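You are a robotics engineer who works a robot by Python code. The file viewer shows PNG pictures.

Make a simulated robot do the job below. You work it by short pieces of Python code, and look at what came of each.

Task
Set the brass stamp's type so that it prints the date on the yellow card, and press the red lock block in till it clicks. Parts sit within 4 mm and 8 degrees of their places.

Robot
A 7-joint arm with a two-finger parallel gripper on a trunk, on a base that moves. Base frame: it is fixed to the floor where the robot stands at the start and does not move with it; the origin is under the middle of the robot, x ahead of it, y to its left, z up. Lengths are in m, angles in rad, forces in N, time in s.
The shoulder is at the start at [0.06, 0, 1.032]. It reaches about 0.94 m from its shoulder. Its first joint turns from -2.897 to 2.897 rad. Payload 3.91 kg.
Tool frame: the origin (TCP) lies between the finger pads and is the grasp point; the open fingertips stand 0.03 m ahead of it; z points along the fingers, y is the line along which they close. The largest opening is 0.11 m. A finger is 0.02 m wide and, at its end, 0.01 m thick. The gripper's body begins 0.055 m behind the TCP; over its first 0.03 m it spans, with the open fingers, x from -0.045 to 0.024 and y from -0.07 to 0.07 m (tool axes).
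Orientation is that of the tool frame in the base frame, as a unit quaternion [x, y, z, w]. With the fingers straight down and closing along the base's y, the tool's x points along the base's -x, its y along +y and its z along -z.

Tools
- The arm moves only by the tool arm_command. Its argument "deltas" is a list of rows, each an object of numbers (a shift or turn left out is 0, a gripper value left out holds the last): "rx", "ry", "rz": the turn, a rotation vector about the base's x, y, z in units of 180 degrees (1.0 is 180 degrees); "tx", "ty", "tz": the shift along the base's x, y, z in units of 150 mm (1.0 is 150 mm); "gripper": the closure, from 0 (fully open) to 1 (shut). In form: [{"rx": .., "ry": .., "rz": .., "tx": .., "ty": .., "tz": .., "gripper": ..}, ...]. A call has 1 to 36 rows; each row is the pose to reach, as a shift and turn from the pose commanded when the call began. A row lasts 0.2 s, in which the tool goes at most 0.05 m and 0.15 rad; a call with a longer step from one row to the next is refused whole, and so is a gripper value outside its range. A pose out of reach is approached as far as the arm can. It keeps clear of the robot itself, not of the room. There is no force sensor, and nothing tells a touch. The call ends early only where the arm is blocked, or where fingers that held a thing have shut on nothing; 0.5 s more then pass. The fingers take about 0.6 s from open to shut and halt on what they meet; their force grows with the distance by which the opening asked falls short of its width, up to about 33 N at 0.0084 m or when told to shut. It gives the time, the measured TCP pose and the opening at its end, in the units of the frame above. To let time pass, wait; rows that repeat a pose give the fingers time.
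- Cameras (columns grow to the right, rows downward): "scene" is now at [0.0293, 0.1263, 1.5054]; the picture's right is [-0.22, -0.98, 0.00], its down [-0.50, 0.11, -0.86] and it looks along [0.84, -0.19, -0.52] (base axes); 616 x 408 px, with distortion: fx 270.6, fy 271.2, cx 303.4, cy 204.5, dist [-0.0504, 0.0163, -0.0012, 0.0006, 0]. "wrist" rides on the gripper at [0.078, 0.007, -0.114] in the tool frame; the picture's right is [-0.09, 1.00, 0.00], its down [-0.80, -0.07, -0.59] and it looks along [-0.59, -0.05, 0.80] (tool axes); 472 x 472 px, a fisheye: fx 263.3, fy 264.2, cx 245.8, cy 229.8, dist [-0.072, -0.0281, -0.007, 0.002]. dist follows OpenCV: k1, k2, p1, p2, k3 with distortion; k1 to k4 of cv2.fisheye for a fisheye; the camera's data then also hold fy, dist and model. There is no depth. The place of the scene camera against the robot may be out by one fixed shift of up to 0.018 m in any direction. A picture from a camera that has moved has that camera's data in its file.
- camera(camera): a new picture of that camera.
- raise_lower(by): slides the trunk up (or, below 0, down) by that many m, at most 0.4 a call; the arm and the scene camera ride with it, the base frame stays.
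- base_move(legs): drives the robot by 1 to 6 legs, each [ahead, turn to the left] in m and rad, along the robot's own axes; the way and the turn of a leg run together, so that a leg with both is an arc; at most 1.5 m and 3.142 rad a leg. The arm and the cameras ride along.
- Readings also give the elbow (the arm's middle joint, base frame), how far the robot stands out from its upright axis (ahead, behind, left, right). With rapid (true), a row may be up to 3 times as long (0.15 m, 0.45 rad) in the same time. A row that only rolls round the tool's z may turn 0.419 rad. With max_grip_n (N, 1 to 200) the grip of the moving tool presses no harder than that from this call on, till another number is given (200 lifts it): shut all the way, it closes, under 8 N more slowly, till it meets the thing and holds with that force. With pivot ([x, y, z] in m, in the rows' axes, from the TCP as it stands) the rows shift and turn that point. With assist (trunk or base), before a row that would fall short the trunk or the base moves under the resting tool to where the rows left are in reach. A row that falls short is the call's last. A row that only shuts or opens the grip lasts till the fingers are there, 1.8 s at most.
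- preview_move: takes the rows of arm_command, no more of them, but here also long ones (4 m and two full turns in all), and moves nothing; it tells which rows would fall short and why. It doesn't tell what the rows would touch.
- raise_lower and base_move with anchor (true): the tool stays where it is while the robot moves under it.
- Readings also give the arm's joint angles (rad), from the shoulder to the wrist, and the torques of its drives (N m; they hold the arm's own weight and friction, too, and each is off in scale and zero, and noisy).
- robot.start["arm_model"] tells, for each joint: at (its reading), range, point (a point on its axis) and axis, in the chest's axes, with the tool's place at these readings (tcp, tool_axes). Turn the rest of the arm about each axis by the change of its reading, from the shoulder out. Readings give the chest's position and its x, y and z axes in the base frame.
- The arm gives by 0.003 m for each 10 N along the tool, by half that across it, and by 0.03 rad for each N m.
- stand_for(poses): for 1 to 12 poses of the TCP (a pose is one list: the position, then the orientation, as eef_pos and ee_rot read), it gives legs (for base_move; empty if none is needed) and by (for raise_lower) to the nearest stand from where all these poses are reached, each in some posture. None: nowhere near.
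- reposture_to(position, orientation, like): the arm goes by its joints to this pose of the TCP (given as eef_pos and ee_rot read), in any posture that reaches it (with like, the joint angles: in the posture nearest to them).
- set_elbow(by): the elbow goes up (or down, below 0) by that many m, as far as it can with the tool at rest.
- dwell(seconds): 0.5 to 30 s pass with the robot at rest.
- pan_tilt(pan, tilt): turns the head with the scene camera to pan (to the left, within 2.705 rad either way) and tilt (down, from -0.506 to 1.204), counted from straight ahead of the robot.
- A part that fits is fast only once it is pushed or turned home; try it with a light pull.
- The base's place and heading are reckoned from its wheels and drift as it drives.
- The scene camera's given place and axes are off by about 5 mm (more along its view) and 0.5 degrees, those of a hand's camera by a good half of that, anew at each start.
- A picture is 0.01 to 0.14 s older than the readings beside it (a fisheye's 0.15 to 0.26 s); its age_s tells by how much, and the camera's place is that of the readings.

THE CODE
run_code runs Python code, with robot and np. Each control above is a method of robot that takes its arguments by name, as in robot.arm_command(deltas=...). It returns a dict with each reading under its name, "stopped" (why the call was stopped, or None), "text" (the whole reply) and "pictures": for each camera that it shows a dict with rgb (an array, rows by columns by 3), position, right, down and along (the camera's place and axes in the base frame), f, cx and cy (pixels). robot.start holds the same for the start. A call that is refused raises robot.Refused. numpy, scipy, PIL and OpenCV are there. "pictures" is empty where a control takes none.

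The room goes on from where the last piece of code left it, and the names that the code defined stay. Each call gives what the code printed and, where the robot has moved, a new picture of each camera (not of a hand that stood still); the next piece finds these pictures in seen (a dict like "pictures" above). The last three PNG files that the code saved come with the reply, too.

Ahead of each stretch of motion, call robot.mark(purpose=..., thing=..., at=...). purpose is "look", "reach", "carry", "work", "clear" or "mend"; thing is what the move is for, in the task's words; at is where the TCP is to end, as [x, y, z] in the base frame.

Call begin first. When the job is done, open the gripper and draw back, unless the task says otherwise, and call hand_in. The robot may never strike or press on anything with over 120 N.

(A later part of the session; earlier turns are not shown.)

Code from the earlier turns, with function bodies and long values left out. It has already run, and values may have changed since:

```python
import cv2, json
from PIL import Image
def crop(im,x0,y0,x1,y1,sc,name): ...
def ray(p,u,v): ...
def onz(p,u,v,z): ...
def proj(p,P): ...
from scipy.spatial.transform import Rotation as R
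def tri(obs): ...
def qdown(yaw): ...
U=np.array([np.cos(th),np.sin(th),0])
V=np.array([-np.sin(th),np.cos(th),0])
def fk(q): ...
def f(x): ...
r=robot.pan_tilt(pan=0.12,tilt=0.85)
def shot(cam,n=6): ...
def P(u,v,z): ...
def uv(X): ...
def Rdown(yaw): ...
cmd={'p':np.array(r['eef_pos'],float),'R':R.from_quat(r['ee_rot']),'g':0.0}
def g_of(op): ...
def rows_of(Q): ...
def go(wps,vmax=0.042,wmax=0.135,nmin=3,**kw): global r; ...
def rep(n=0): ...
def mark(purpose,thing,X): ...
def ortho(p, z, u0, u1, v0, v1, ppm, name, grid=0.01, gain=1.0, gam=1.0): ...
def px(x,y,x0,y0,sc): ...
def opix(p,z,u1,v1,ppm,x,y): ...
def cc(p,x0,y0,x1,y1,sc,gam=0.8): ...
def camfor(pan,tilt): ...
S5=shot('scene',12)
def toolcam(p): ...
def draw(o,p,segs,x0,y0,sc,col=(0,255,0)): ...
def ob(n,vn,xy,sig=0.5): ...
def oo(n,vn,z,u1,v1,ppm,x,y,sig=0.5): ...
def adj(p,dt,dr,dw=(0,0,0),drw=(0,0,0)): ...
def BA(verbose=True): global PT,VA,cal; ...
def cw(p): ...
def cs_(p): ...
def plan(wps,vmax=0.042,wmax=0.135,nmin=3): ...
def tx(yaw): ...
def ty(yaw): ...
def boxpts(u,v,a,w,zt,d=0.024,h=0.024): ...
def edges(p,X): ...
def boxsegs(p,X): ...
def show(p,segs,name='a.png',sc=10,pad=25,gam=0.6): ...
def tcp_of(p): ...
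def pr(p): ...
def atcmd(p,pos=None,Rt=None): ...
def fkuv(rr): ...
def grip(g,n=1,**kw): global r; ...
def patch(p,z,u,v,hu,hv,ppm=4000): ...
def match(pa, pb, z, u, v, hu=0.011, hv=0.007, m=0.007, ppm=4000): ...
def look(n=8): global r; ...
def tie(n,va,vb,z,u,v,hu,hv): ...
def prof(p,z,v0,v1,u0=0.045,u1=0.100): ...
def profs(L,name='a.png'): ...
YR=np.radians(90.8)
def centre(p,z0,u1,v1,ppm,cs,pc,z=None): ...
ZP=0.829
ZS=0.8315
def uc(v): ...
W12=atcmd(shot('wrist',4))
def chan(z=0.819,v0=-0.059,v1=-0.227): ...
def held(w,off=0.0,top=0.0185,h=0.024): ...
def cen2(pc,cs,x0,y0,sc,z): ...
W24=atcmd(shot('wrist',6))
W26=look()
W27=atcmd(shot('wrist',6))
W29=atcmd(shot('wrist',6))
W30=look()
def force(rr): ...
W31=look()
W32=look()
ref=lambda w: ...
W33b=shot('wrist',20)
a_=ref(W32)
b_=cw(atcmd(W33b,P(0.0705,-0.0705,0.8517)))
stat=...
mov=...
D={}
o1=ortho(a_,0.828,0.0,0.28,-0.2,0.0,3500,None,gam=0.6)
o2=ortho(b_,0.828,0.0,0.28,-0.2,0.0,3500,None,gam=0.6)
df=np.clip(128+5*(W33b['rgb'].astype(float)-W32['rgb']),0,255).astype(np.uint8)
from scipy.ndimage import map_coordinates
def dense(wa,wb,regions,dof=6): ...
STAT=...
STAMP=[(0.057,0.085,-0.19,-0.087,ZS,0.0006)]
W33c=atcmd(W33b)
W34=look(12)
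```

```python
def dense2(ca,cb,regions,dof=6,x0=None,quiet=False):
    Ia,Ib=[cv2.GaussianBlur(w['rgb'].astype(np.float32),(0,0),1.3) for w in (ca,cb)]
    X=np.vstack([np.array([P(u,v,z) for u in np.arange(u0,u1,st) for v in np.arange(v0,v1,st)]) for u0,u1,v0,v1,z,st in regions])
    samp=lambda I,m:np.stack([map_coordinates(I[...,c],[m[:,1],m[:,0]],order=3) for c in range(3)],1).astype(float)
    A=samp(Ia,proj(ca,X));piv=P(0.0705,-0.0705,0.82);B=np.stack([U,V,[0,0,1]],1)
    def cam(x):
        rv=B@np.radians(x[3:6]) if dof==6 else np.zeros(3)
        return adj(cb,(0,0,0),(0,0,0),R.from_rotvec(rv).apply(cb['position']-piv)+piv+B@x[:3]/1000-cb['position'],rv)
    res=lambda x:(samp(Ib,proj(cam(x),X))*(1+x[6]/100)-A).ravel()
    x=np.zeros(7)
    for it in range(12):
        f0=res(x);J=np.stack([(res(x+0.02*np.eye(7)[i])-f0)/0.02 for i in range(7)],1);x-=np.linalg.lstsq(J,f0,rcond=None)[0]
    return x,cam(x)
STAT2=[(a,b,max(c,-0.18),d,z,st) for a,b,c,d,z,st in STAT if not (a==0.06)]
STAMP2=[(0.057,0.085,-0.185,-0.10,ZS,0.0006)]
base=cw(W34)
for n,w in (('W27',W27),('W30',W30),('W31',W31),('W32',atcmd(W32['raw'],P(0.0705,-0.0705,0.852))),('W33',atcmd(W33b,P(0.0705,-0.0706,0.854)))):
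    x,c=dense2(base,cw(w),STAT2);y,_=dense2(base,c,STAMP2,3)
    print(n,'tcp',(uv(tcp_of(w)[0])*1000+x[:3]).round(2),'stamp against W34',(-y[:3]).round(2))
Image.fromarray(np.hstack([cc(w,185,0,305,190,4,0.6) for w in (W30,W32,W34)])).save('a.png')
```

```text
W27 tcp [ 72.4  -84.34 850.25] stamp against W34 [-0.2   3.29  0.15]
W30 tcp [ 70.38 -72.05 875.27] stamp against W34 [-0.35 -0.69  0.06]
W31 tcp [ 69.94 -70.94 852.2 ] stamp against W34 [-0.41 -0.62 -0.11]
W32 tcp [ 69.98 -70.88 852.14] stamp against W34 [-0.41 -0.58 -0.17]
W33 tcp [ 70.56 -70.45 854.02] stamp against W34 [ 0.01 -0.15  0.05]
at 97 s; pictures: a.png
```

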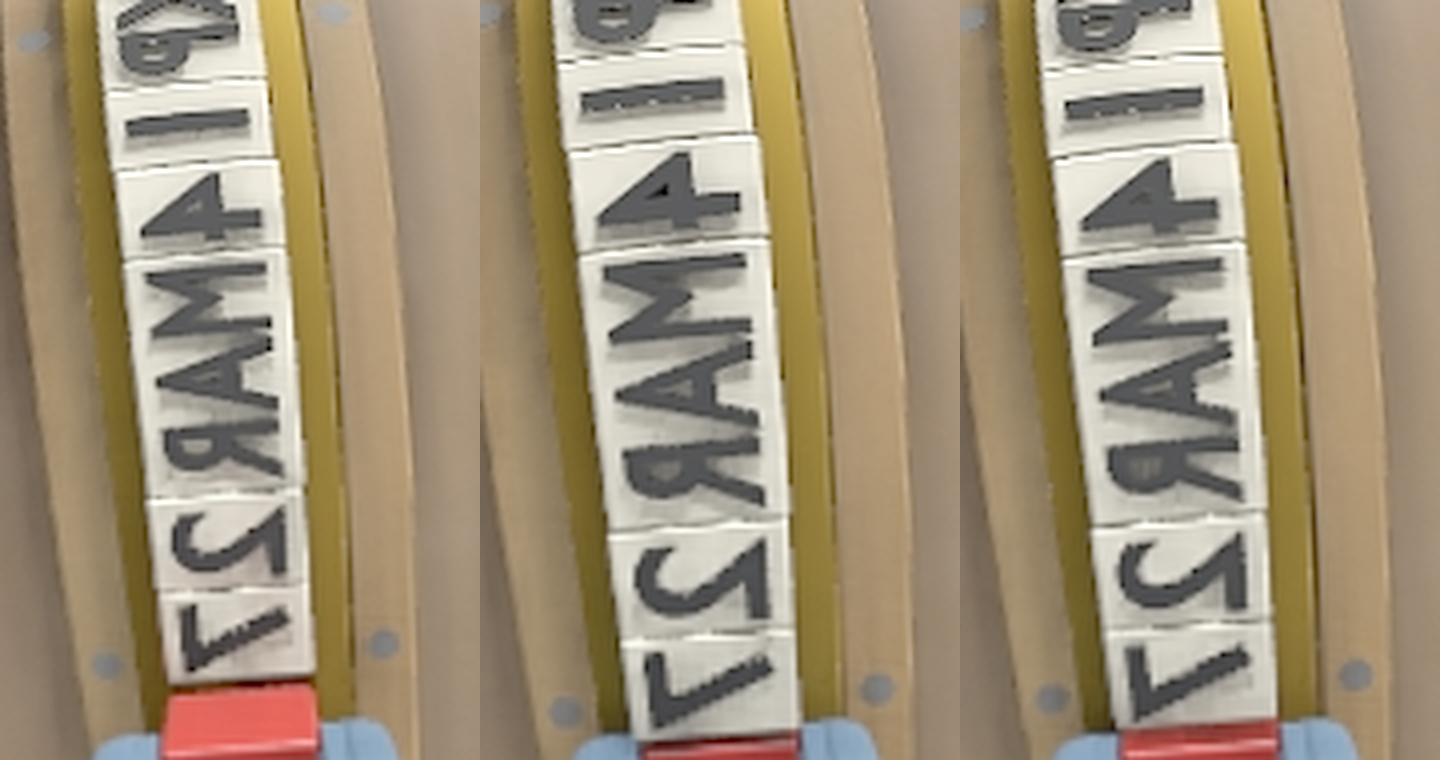

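```python
def simfit(ca,cb,z,feats):
    # offset of camera b that makes it agree with camera a on the plane z
    rows=[];rhs=[];cp=uv(cb['position'])
    for u,v,hu,hv in feats:
        d,c=match(ca,cb,z,u,v,hu,hv,m=0.005);x,y=u-cp[0],v-cp[1];Dz=cp[2]-z
        rows+=[[-1,0,-x/Dz,y],[0,-1,-y/Dz,-x]];rhs+=list(d)
    x,res_,_,_=np.linalg.lstsq(np.array(rows),np.array(rhs),rcond=None);return (x*1000).round(2),(np.sqrt(res_)*1000).round(2)
def mix(w): return cw(atcmd(w['raw'],tcp_of(w)[0],tcp_of(w['raw'])[1]))
F9=(.345,-.225,.011,.0065);FY=(.414,-.277,.011,.007);FM=(.414,-.253,.011,.007)
for f in (cw,mix):
    print('red grasp vs 4 grasp',simfit(f(W12),f(W29),ZP,[F9,FY,FM]),' vs 7 grasp',simfit(f(W24),f(W29),ZP,[F9,FY,FM]))
    FS=[(u,v,hu,hv) for n,u,v,z,hu,hv in mov[1:]]
    w32=atcmd(W32['raw'],P(0.0705,-0.0705,0.852))
    print('press vs 7 placed',simfit(f(W26),f(w32),ZS,FS))
print('7 on release',(match(cw(W26),cw(W27),ZS,.0705,-.0915,.010,.006)[0]*1000).round(2),(match(cw(W26),cw(W27),ZS,.0705,-.108,.010,.006)[0]*1000).round(2))
Image.fromarray(np.hstack([cc(w,220,165,272,225,6,0.6) for w in (W29,W30,W32,W34)])).save('a.png')
for w in (W29,W30,W31,W32,W34):
    a=w['rgb'][178:220,238:254].astype(float).mean(1);print(a[6:15,1].round(),(a[33:40,0]-a[33:40,1]).round())
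```

```text
red grasp vs 4 grasp (array([0.47, 0.48, 0.21, 1.31]), array([0.09]))  vs 7 grasp (array([ 1.16,  0.66,  0.5 , -1.44]), array([0.14]))
press vs 7 placed (array([ 0.18, -0.38,  0.39,  2.2 ]), array([0.1]))
red grasp vs 4 grasp (array([0.65, 0.35, 0.15, 0.84]), array([0.07]))  vs 7 grasp (array([1.02, 0.32, 0.65, 1.67]), array([0.13]))
press vs 7 placed (array([-0.38, -0.32,  0.38, -4.04]), array([0.08]))
7 on release [-0.23 -0.19] [-0.1  -0.02]
[27. 28. 54. 52. 29. 23. 22. 24. 24.] [68. 62. 49. 30. 15.  7.  4.]
[49. 52. 81. 73. 33. 23. 22. 24. 25.] [86. 79. 63. 41. 23. 15. 13.]
[21.  5. 50. 57. 35. 22. 21. 23. 24.] [88. 82. 65. 43. 24. 15. 14.]
[17.  5. 49. 56. 33. 22. 20. 22. 23.] [87. 80. 63. 42. 24. 15. 13.]
[23. 25. 72. 72. 35. 24. 23. 25. 25.] [87. 80. 64. 42. 25. 16. 15.]
at 97 s; pictures: a.png
```

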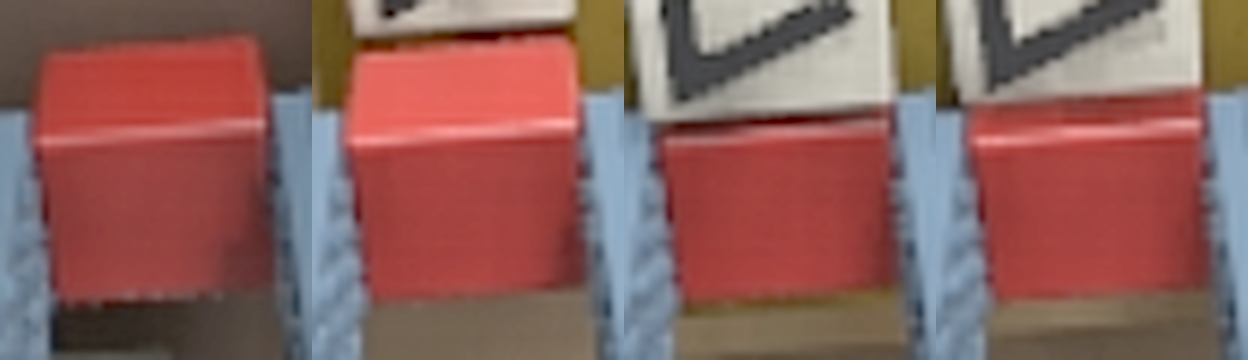

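```python
uR,vR=0.0703,-0.0705
mark('mend','red lock block',P(uR,vR,0.876))
go([(P(uR,vR,0.876),YR,1)],vmax=0.012)
mark('work','red lock block',P(uR,vR,0.851))
go([(P(uR,vR,0.8395),YR,1)],vmax=0.005)
force(r);print(r['text'])
W35=look(12);force(r)
def rel(w,z=0.852):
    c=cw(atcmd(w['raw'],P(uR,vR,z)))
    x,c2=dense2(base,c,STAT2);y,_=dense2(base,c2,STAMP2,3)
    print('tcp',(np.array([uR,vR,z])*1000+x[:3]).round(2),'stamp against W34',(-y[:3]).round(2))
    a=w['rgb'][178:220,238:254].astype(float).mean(1);print(a[6:15,1].round(),(a[33:40,0]-a[33:40,1]).round())
rel(W35)
Image.fromarray(np.hstack([cc(w,195,120,300,235,6,0.6) for w in (W32,W35)])).save('a.png')
```

```text
rows 5 stopped None t 98.2 uvz [ 0.0718 -0.0718  0.8759] err mm [ 1.5 -1.3 -0.1] rot err deg [-0.02 -0.16 -0.15] open 0.0227
  q [-0.019, 0.681, 1.052, 2.213, -0.901, 0.775, 0.103] tq [0.13, -13.92, 4.58, -4.51, 0.03, 0.11, 0.05] chest [0.279, -0.3795, 1.0325]
rows 11 stopped None t 100.5 uvz [ 0.0701 -0.0702  0.8514] err mm [-0.2  0.3 11.9] rot err deg [ 0.04 -0.41  0.01] open 0.0232
  q [-0.082, 0.719, 0.972, 2.218, -0.976, 0.724, 0.157] tq [-1.36, -5.32, -0.36, 0.13, 0.03, -0.78, 0.11] chest [0.2772, -0.38, 1.0316]
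force by the hand (u,v,z) [ -0.4   4.1 -32.9]
t: 100.5
eef_pos: [0.5157, -0.0157, 0.8514]
ee_rot: [0.787, -0.617, 0.002, -0.003]
opening: 0.0232
joint angles: [-0.082, 0.719, 0.972, 2.218, -0.976, 0.724, 0.157]
joint torques: [-1.36, -5.32, -0.36, 0.13, 0.03, -0.78, 0.11]
elbow: [0.5818, -0.2535, 1.3037]
joints allow a turn about the tool's z of: [4.712, -3.316]
trunk travel left (down, up): [-0.477, 0.133]
robot x, y, heading: [0.2822, -0.3812, 0.221]
stands out: [0.401, 0.257, 0.354, 0.258]
chest position: [0.2772, -0.38, 1.0316]
chest axes: [[0.9751, 0.2217, 0.0011], [-0.2217, 0.9751, 0.0014], [-0.0008, -0.0016, 1.0]]
head pan, tilt: [1.002, 0.848]
[ 0.0717 -0.0691  0.8506] yaw 90.88 lean u,v [0.44 0.09] 0.242
cmd [ 0.0703 -0.0705  0.8395] fk [ 0.07   -0.0703  0.851 ] eef [ 0.0701 -0.0702  0.8513] 0.0227
force by the hand (u,v,z) [ -1.    2.7 -29.9]
tcp [ 70.27 -70.15 850.66] stamp against W34 [-0.19 -0.03  0.07]
[86. 17. 12. 27. 53. 32. 24. 21. 23.] [90. 91. 86. 72. 49. 29. 18.]
at 101 s; pictures: scene, wrist, a.png
```

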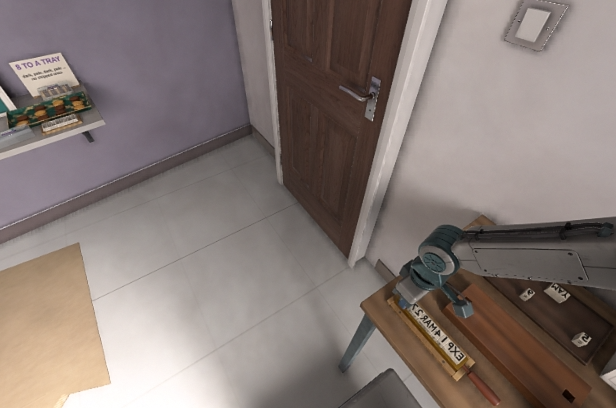

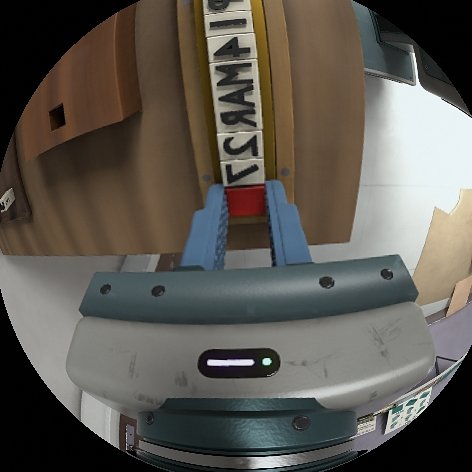

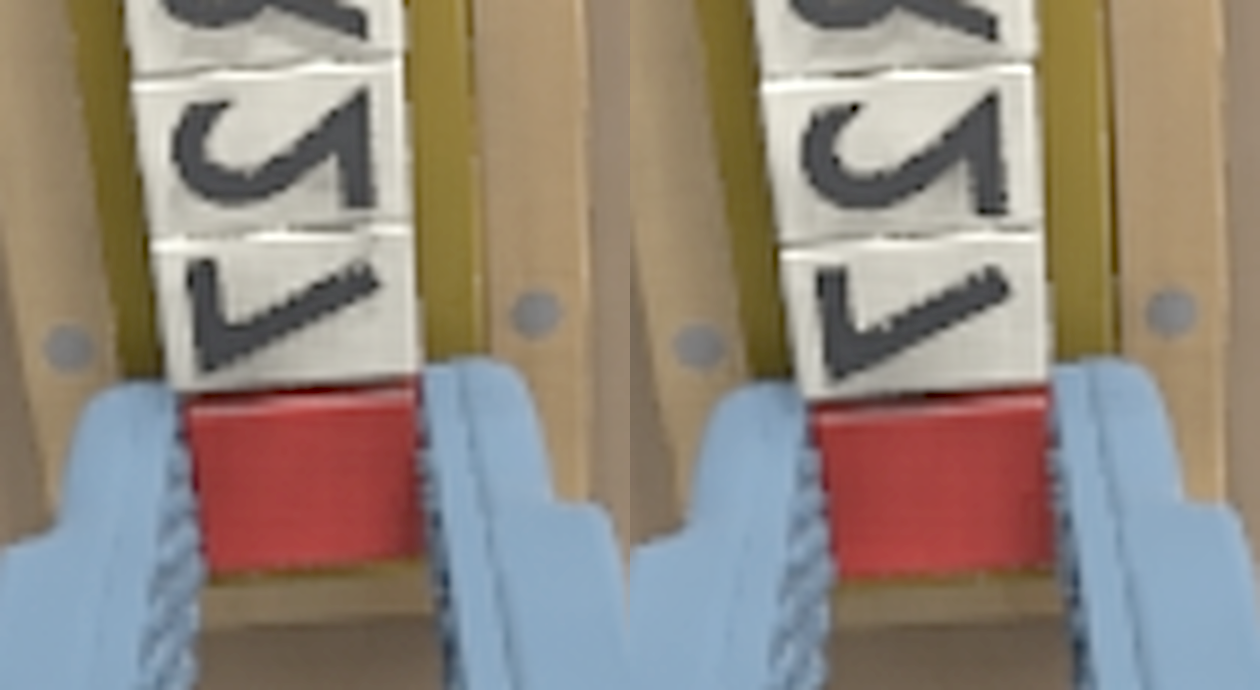

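```python
go([(P(0.0703,-0.0702,0.8500),YR,1)],vmax=0.004)
force(r)
grip(1.0,max_grip_n=2)
W36=atcmd(shot('wrist',12));force(r);rel(W36)
```

```text
rows 7 stopped None t 102.5 uvz [ 0.0702 -0.0702  0.8513] err mm [-0.1  0.   1.3] rot err deg [ 0.05 -0.25  0.01] open 0.0227
  q [-0.079, 0.716, 0.972, 2.222, -0.97, 0.721, 0.154] tq [-0.67, -13.7, 4.27, -4.0, 0.09, -0.14, 0.12] chest [0.2784, -0.3784, 1.0314]
force by the hand (u,v,z) [-0.1  1.4 -2.7]
rows 1 stopped None t 103.1 uvz [ 0.0702 -0.0702  0.8513] err mm [-0.1  0.   1.3] rot err deg [ 0.05 -0.25  0.01] open 0.0236
  q [-0.079, 0.714, 0.972, 2.222, -0.97, 0.719, 0.155] tq [-0.71, -14.42, 3.98, -3.19, -0.14, -0.19, 0.14] chest [0.2784, -0.3783, 1.0315]
force by the hand (u,v,z) [-1.  -0.5 -0.6]
tcp [ 70.31 -70.08 850.56] stamp against W34 [-0.21  0.05 -0.03]
[84. 19. 12. 26. 54. 33. 24. 20. 22.] [89. 90. 86. 71. 49. 29. 18.]
at 103 s; pictures: scene, wrist
```

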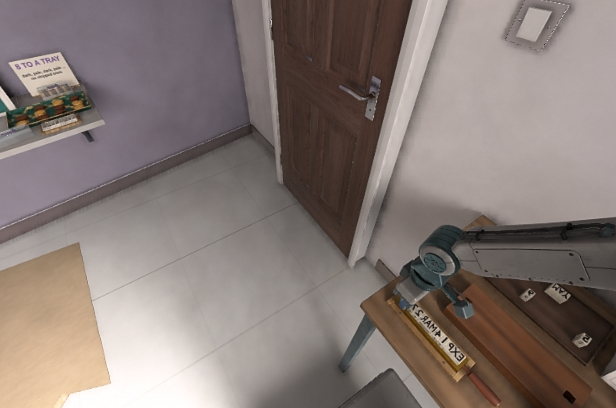

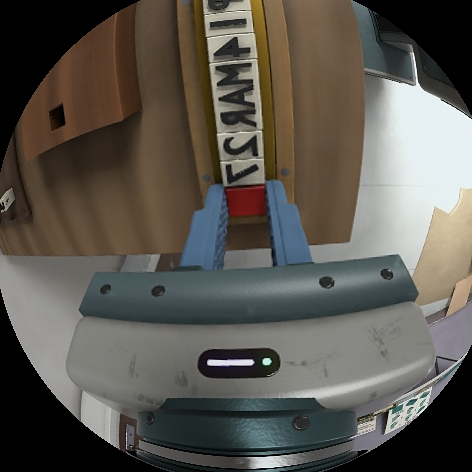

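```python
go([(P(0.0703,-0.0702,0.8537),YR,1)],vmax=0.001)
W37=look(12);force(r);rel(W37,0.8537)
Image.fromarray(np.hstack([cc(w,195,120,300,235,6,0.6) for w in (W36,W37)])).save('a.png')
df=np.clip(128+5*(W37['rgb'].astype(float)-W36['rgb']),0,255).astype(np.uint8);crop(df,150,0,380,270,4,'c.png')
```

```text
rows 8 stopped None t 104.8 uvz [ 0.0701 -0.0709  0.8534] err mm [-0.2 -0.7 -0.3] rot err deg [-0.11 -0.23  0.17] open 0.0239
  q [-0.075, 0.71, 0.977, 2.222, -0.963, 0.724, 0.148] tq [-0.48, -15.8, 5.25, -4.99, -0.13, -0.05, 0.1] chest [0.2786, -0.378, 1.0315]
[ 0.0711 -0.07    0.8541] yaw 90.88 lean u,v [ 0.39 -0.05] 0.227
cmd [ 0.0703 -0.0702  0.8537] fk [ 0.0702 -0.0702  0.8523] eef [ 0.0701 -0.0707  0.8534] 0.0239
force by the hand (u,v,z) [-0.6  0.6  3.3]
tcp [ 70.43 -70.03 852.2 ] stamp against W34 [-0.21  0.01  0.48]
[35.  5. 42. 52. 41. 24. 21. 23. 24.] [90. 86. 75. 54. 32. 18. 14.]
at 105 s; pictures: scene, wrist, a.png, c.png
```

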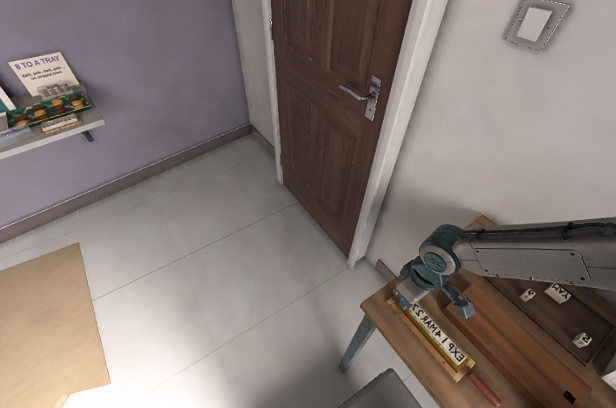

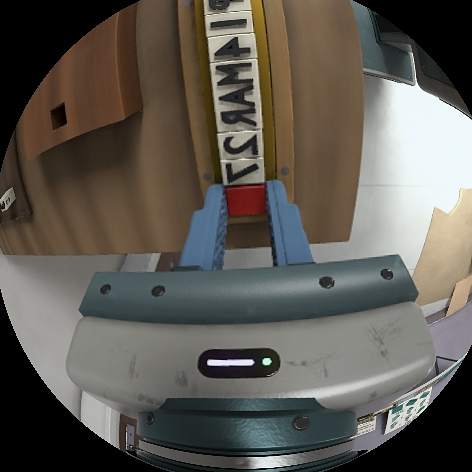

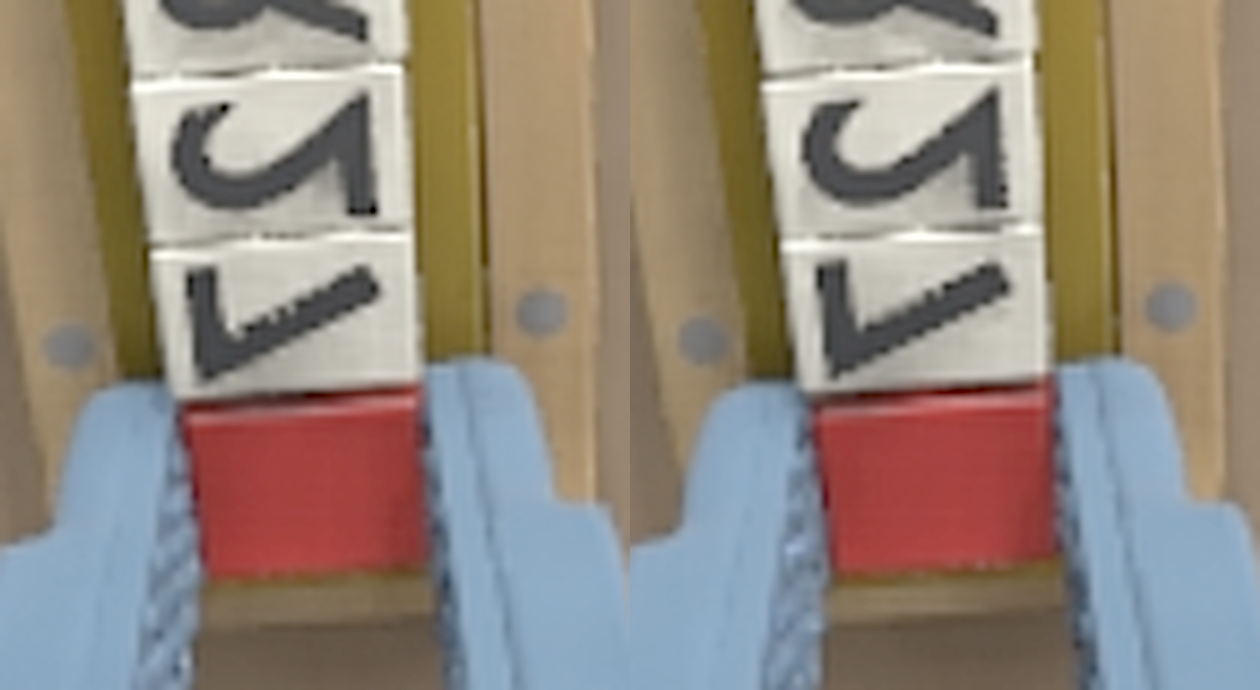

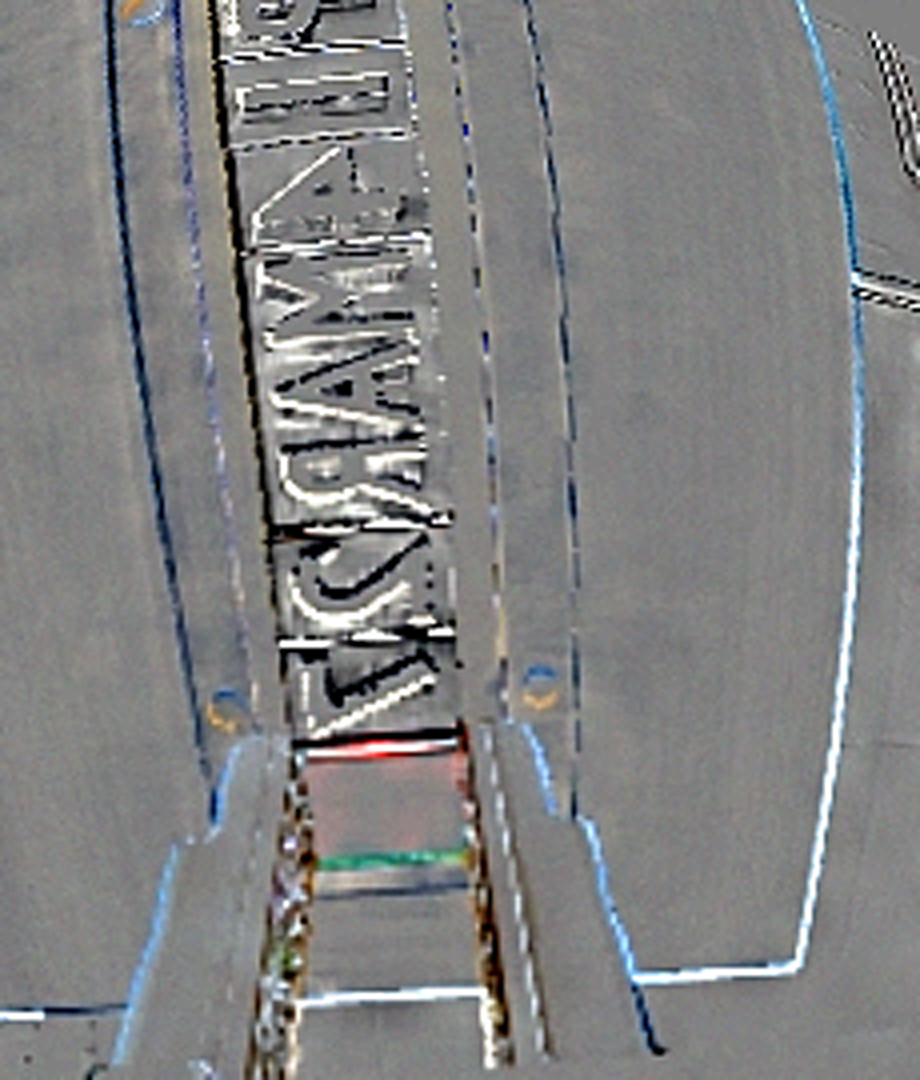

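```python
E=P(0.07,-0.10,0.965)
mark('clear','red lock block',E)
grip(g_of(0.045))
assert r['opening']>0.035
W38=atcmd(shot('wrist',8))
p0=cmd['p'].copy()
go([(p0+[0,0,0.035],YR,g_of(0.07)),(E,YR,0.0)])
W39=look(12);S39=shot('scene',8)
ortho(cw(W39),ZS,0.03,0.115,-0.26,-0.03,6000,'a.png',gam=0.8)
Image.fromarray(np.vstack([cc(S5,355,205,616,408,3),cc(S39,355,205,616,408,3)])).save('b.png')
Image.fromarray(np.hstack([cc(w,195,120,300,235,6,0.6) for w in (W37,W38)])).save('c.png')
```

```text
rows 1 stopped None t 105.9 uvz [ 0.0712 -0.0705  0.854 ] err mm [ 0.9 -0.3  0.3] rot err deg [-0.11 -0.23  0.17] open 0.0451
  q [-0.075, 0.71, 0.979, 2.22, -0.962, 0.726, 0.147] tq [-0.07, -14.98, 4.32, -3.81, -0.07, -0.01, 0.08] chest [0.2785, -0.3781, 1.0316]
rows 7 stopped None t 107.6 uvz [ 0.0708 -0.0997  0.9663] err mm [0.8 0.3 1.3] rot err deg [0.09 0.07 0.17] open 0.1077
  q [0.293, 0.518, 1.356, 2.21, -0.649, 0.927, -0.129] tq [-0.57, -10.35, 4.05, -5.86, 0.02, 0.16, 0.1] chest [0.2785, -0.3781, 1.0312]
[ 0.0703 -0.0991  0.9647] yaw 90.92 lean u,v [-0.02 -0.06] 0.217
cmd [ 0.07  -0.1    0.965] fk [ 0.07   -0.0996  0.965 ] eef [ 0.0708 -0.0997  0.9662] 0.1077
at 108 s; pictures: scene, wrist, a.png, b.png, c.png
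```

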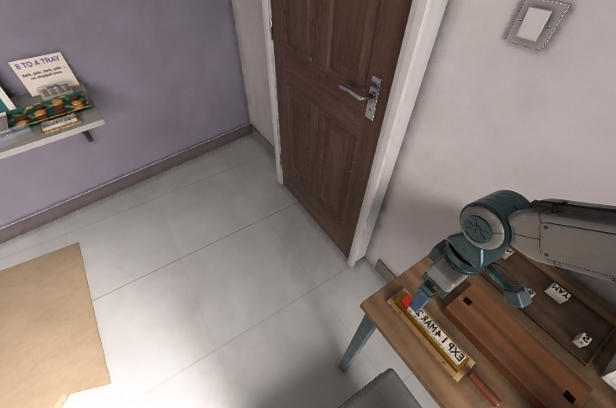

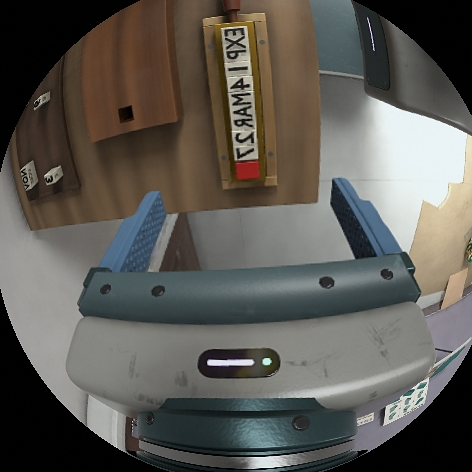

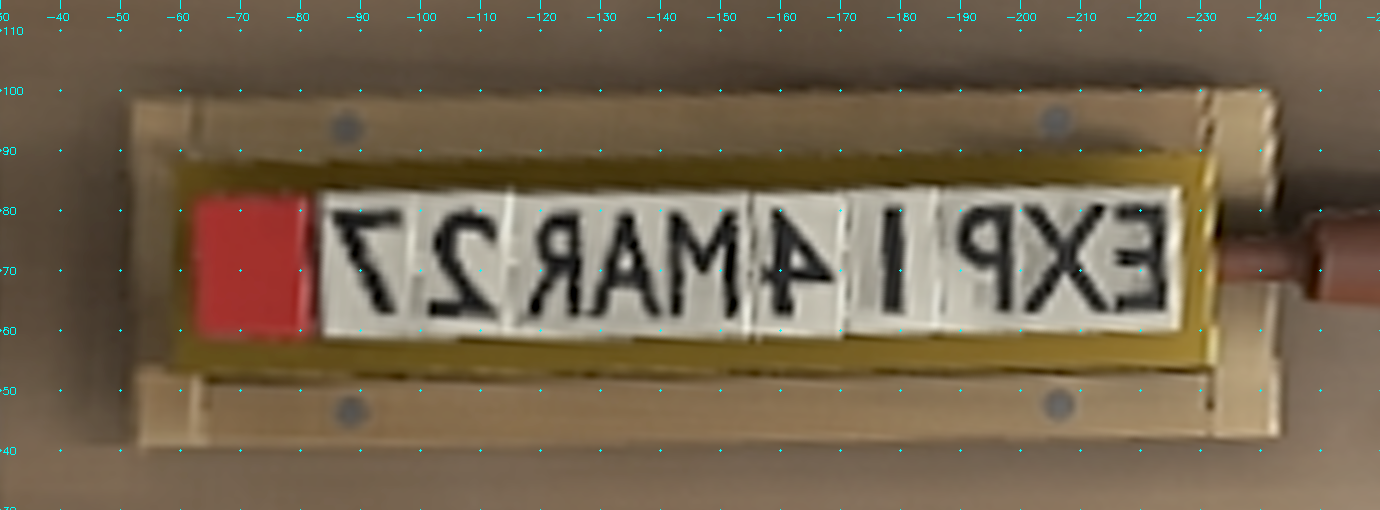

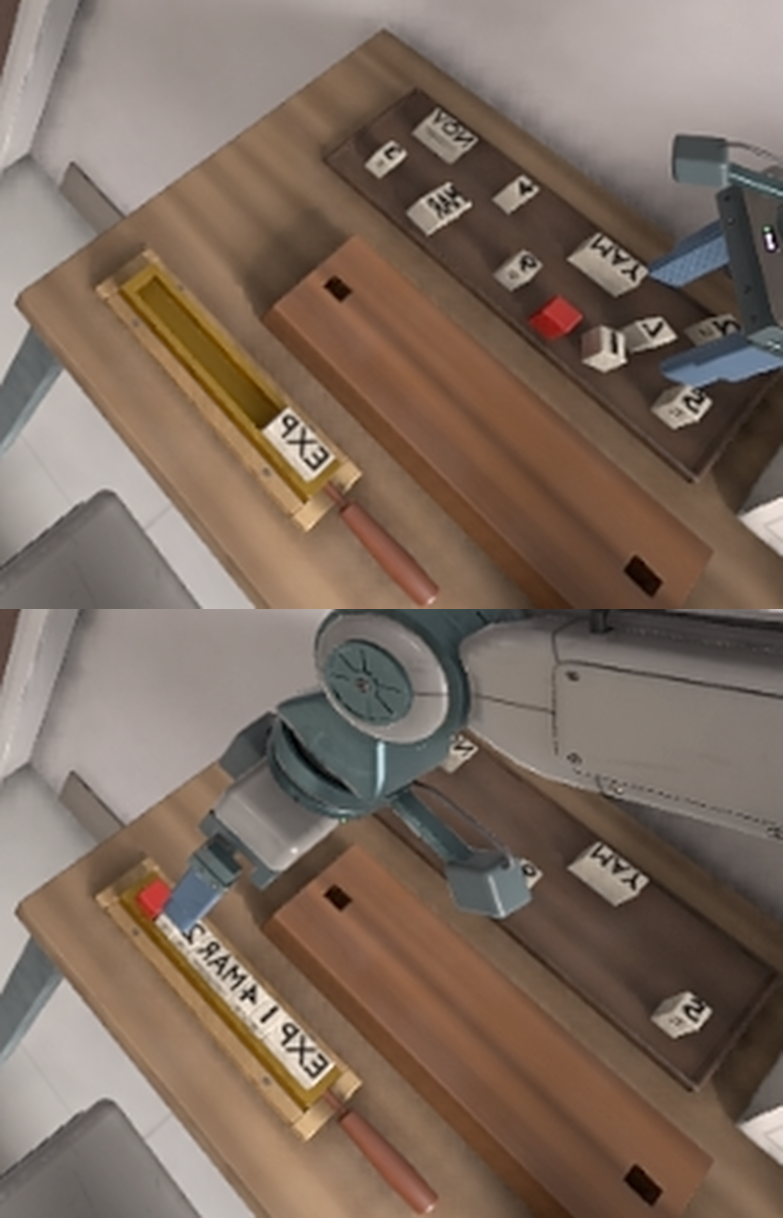

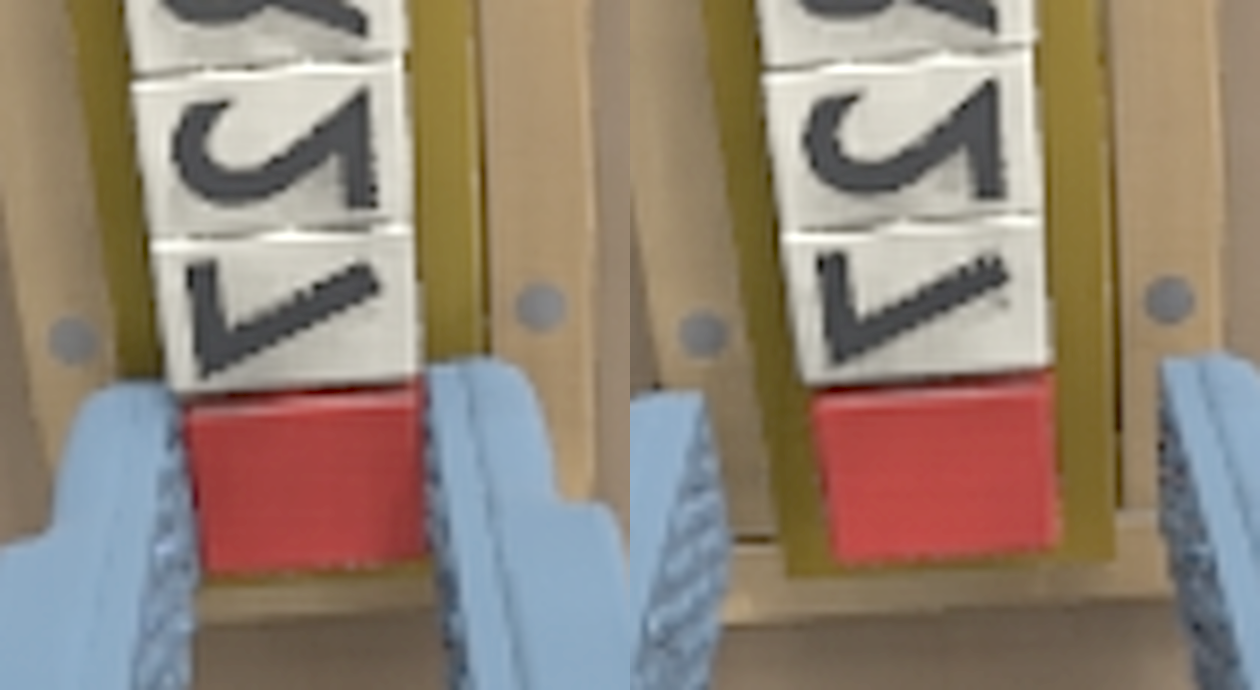

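Request:
hand_in()

```text
Handed in.
```

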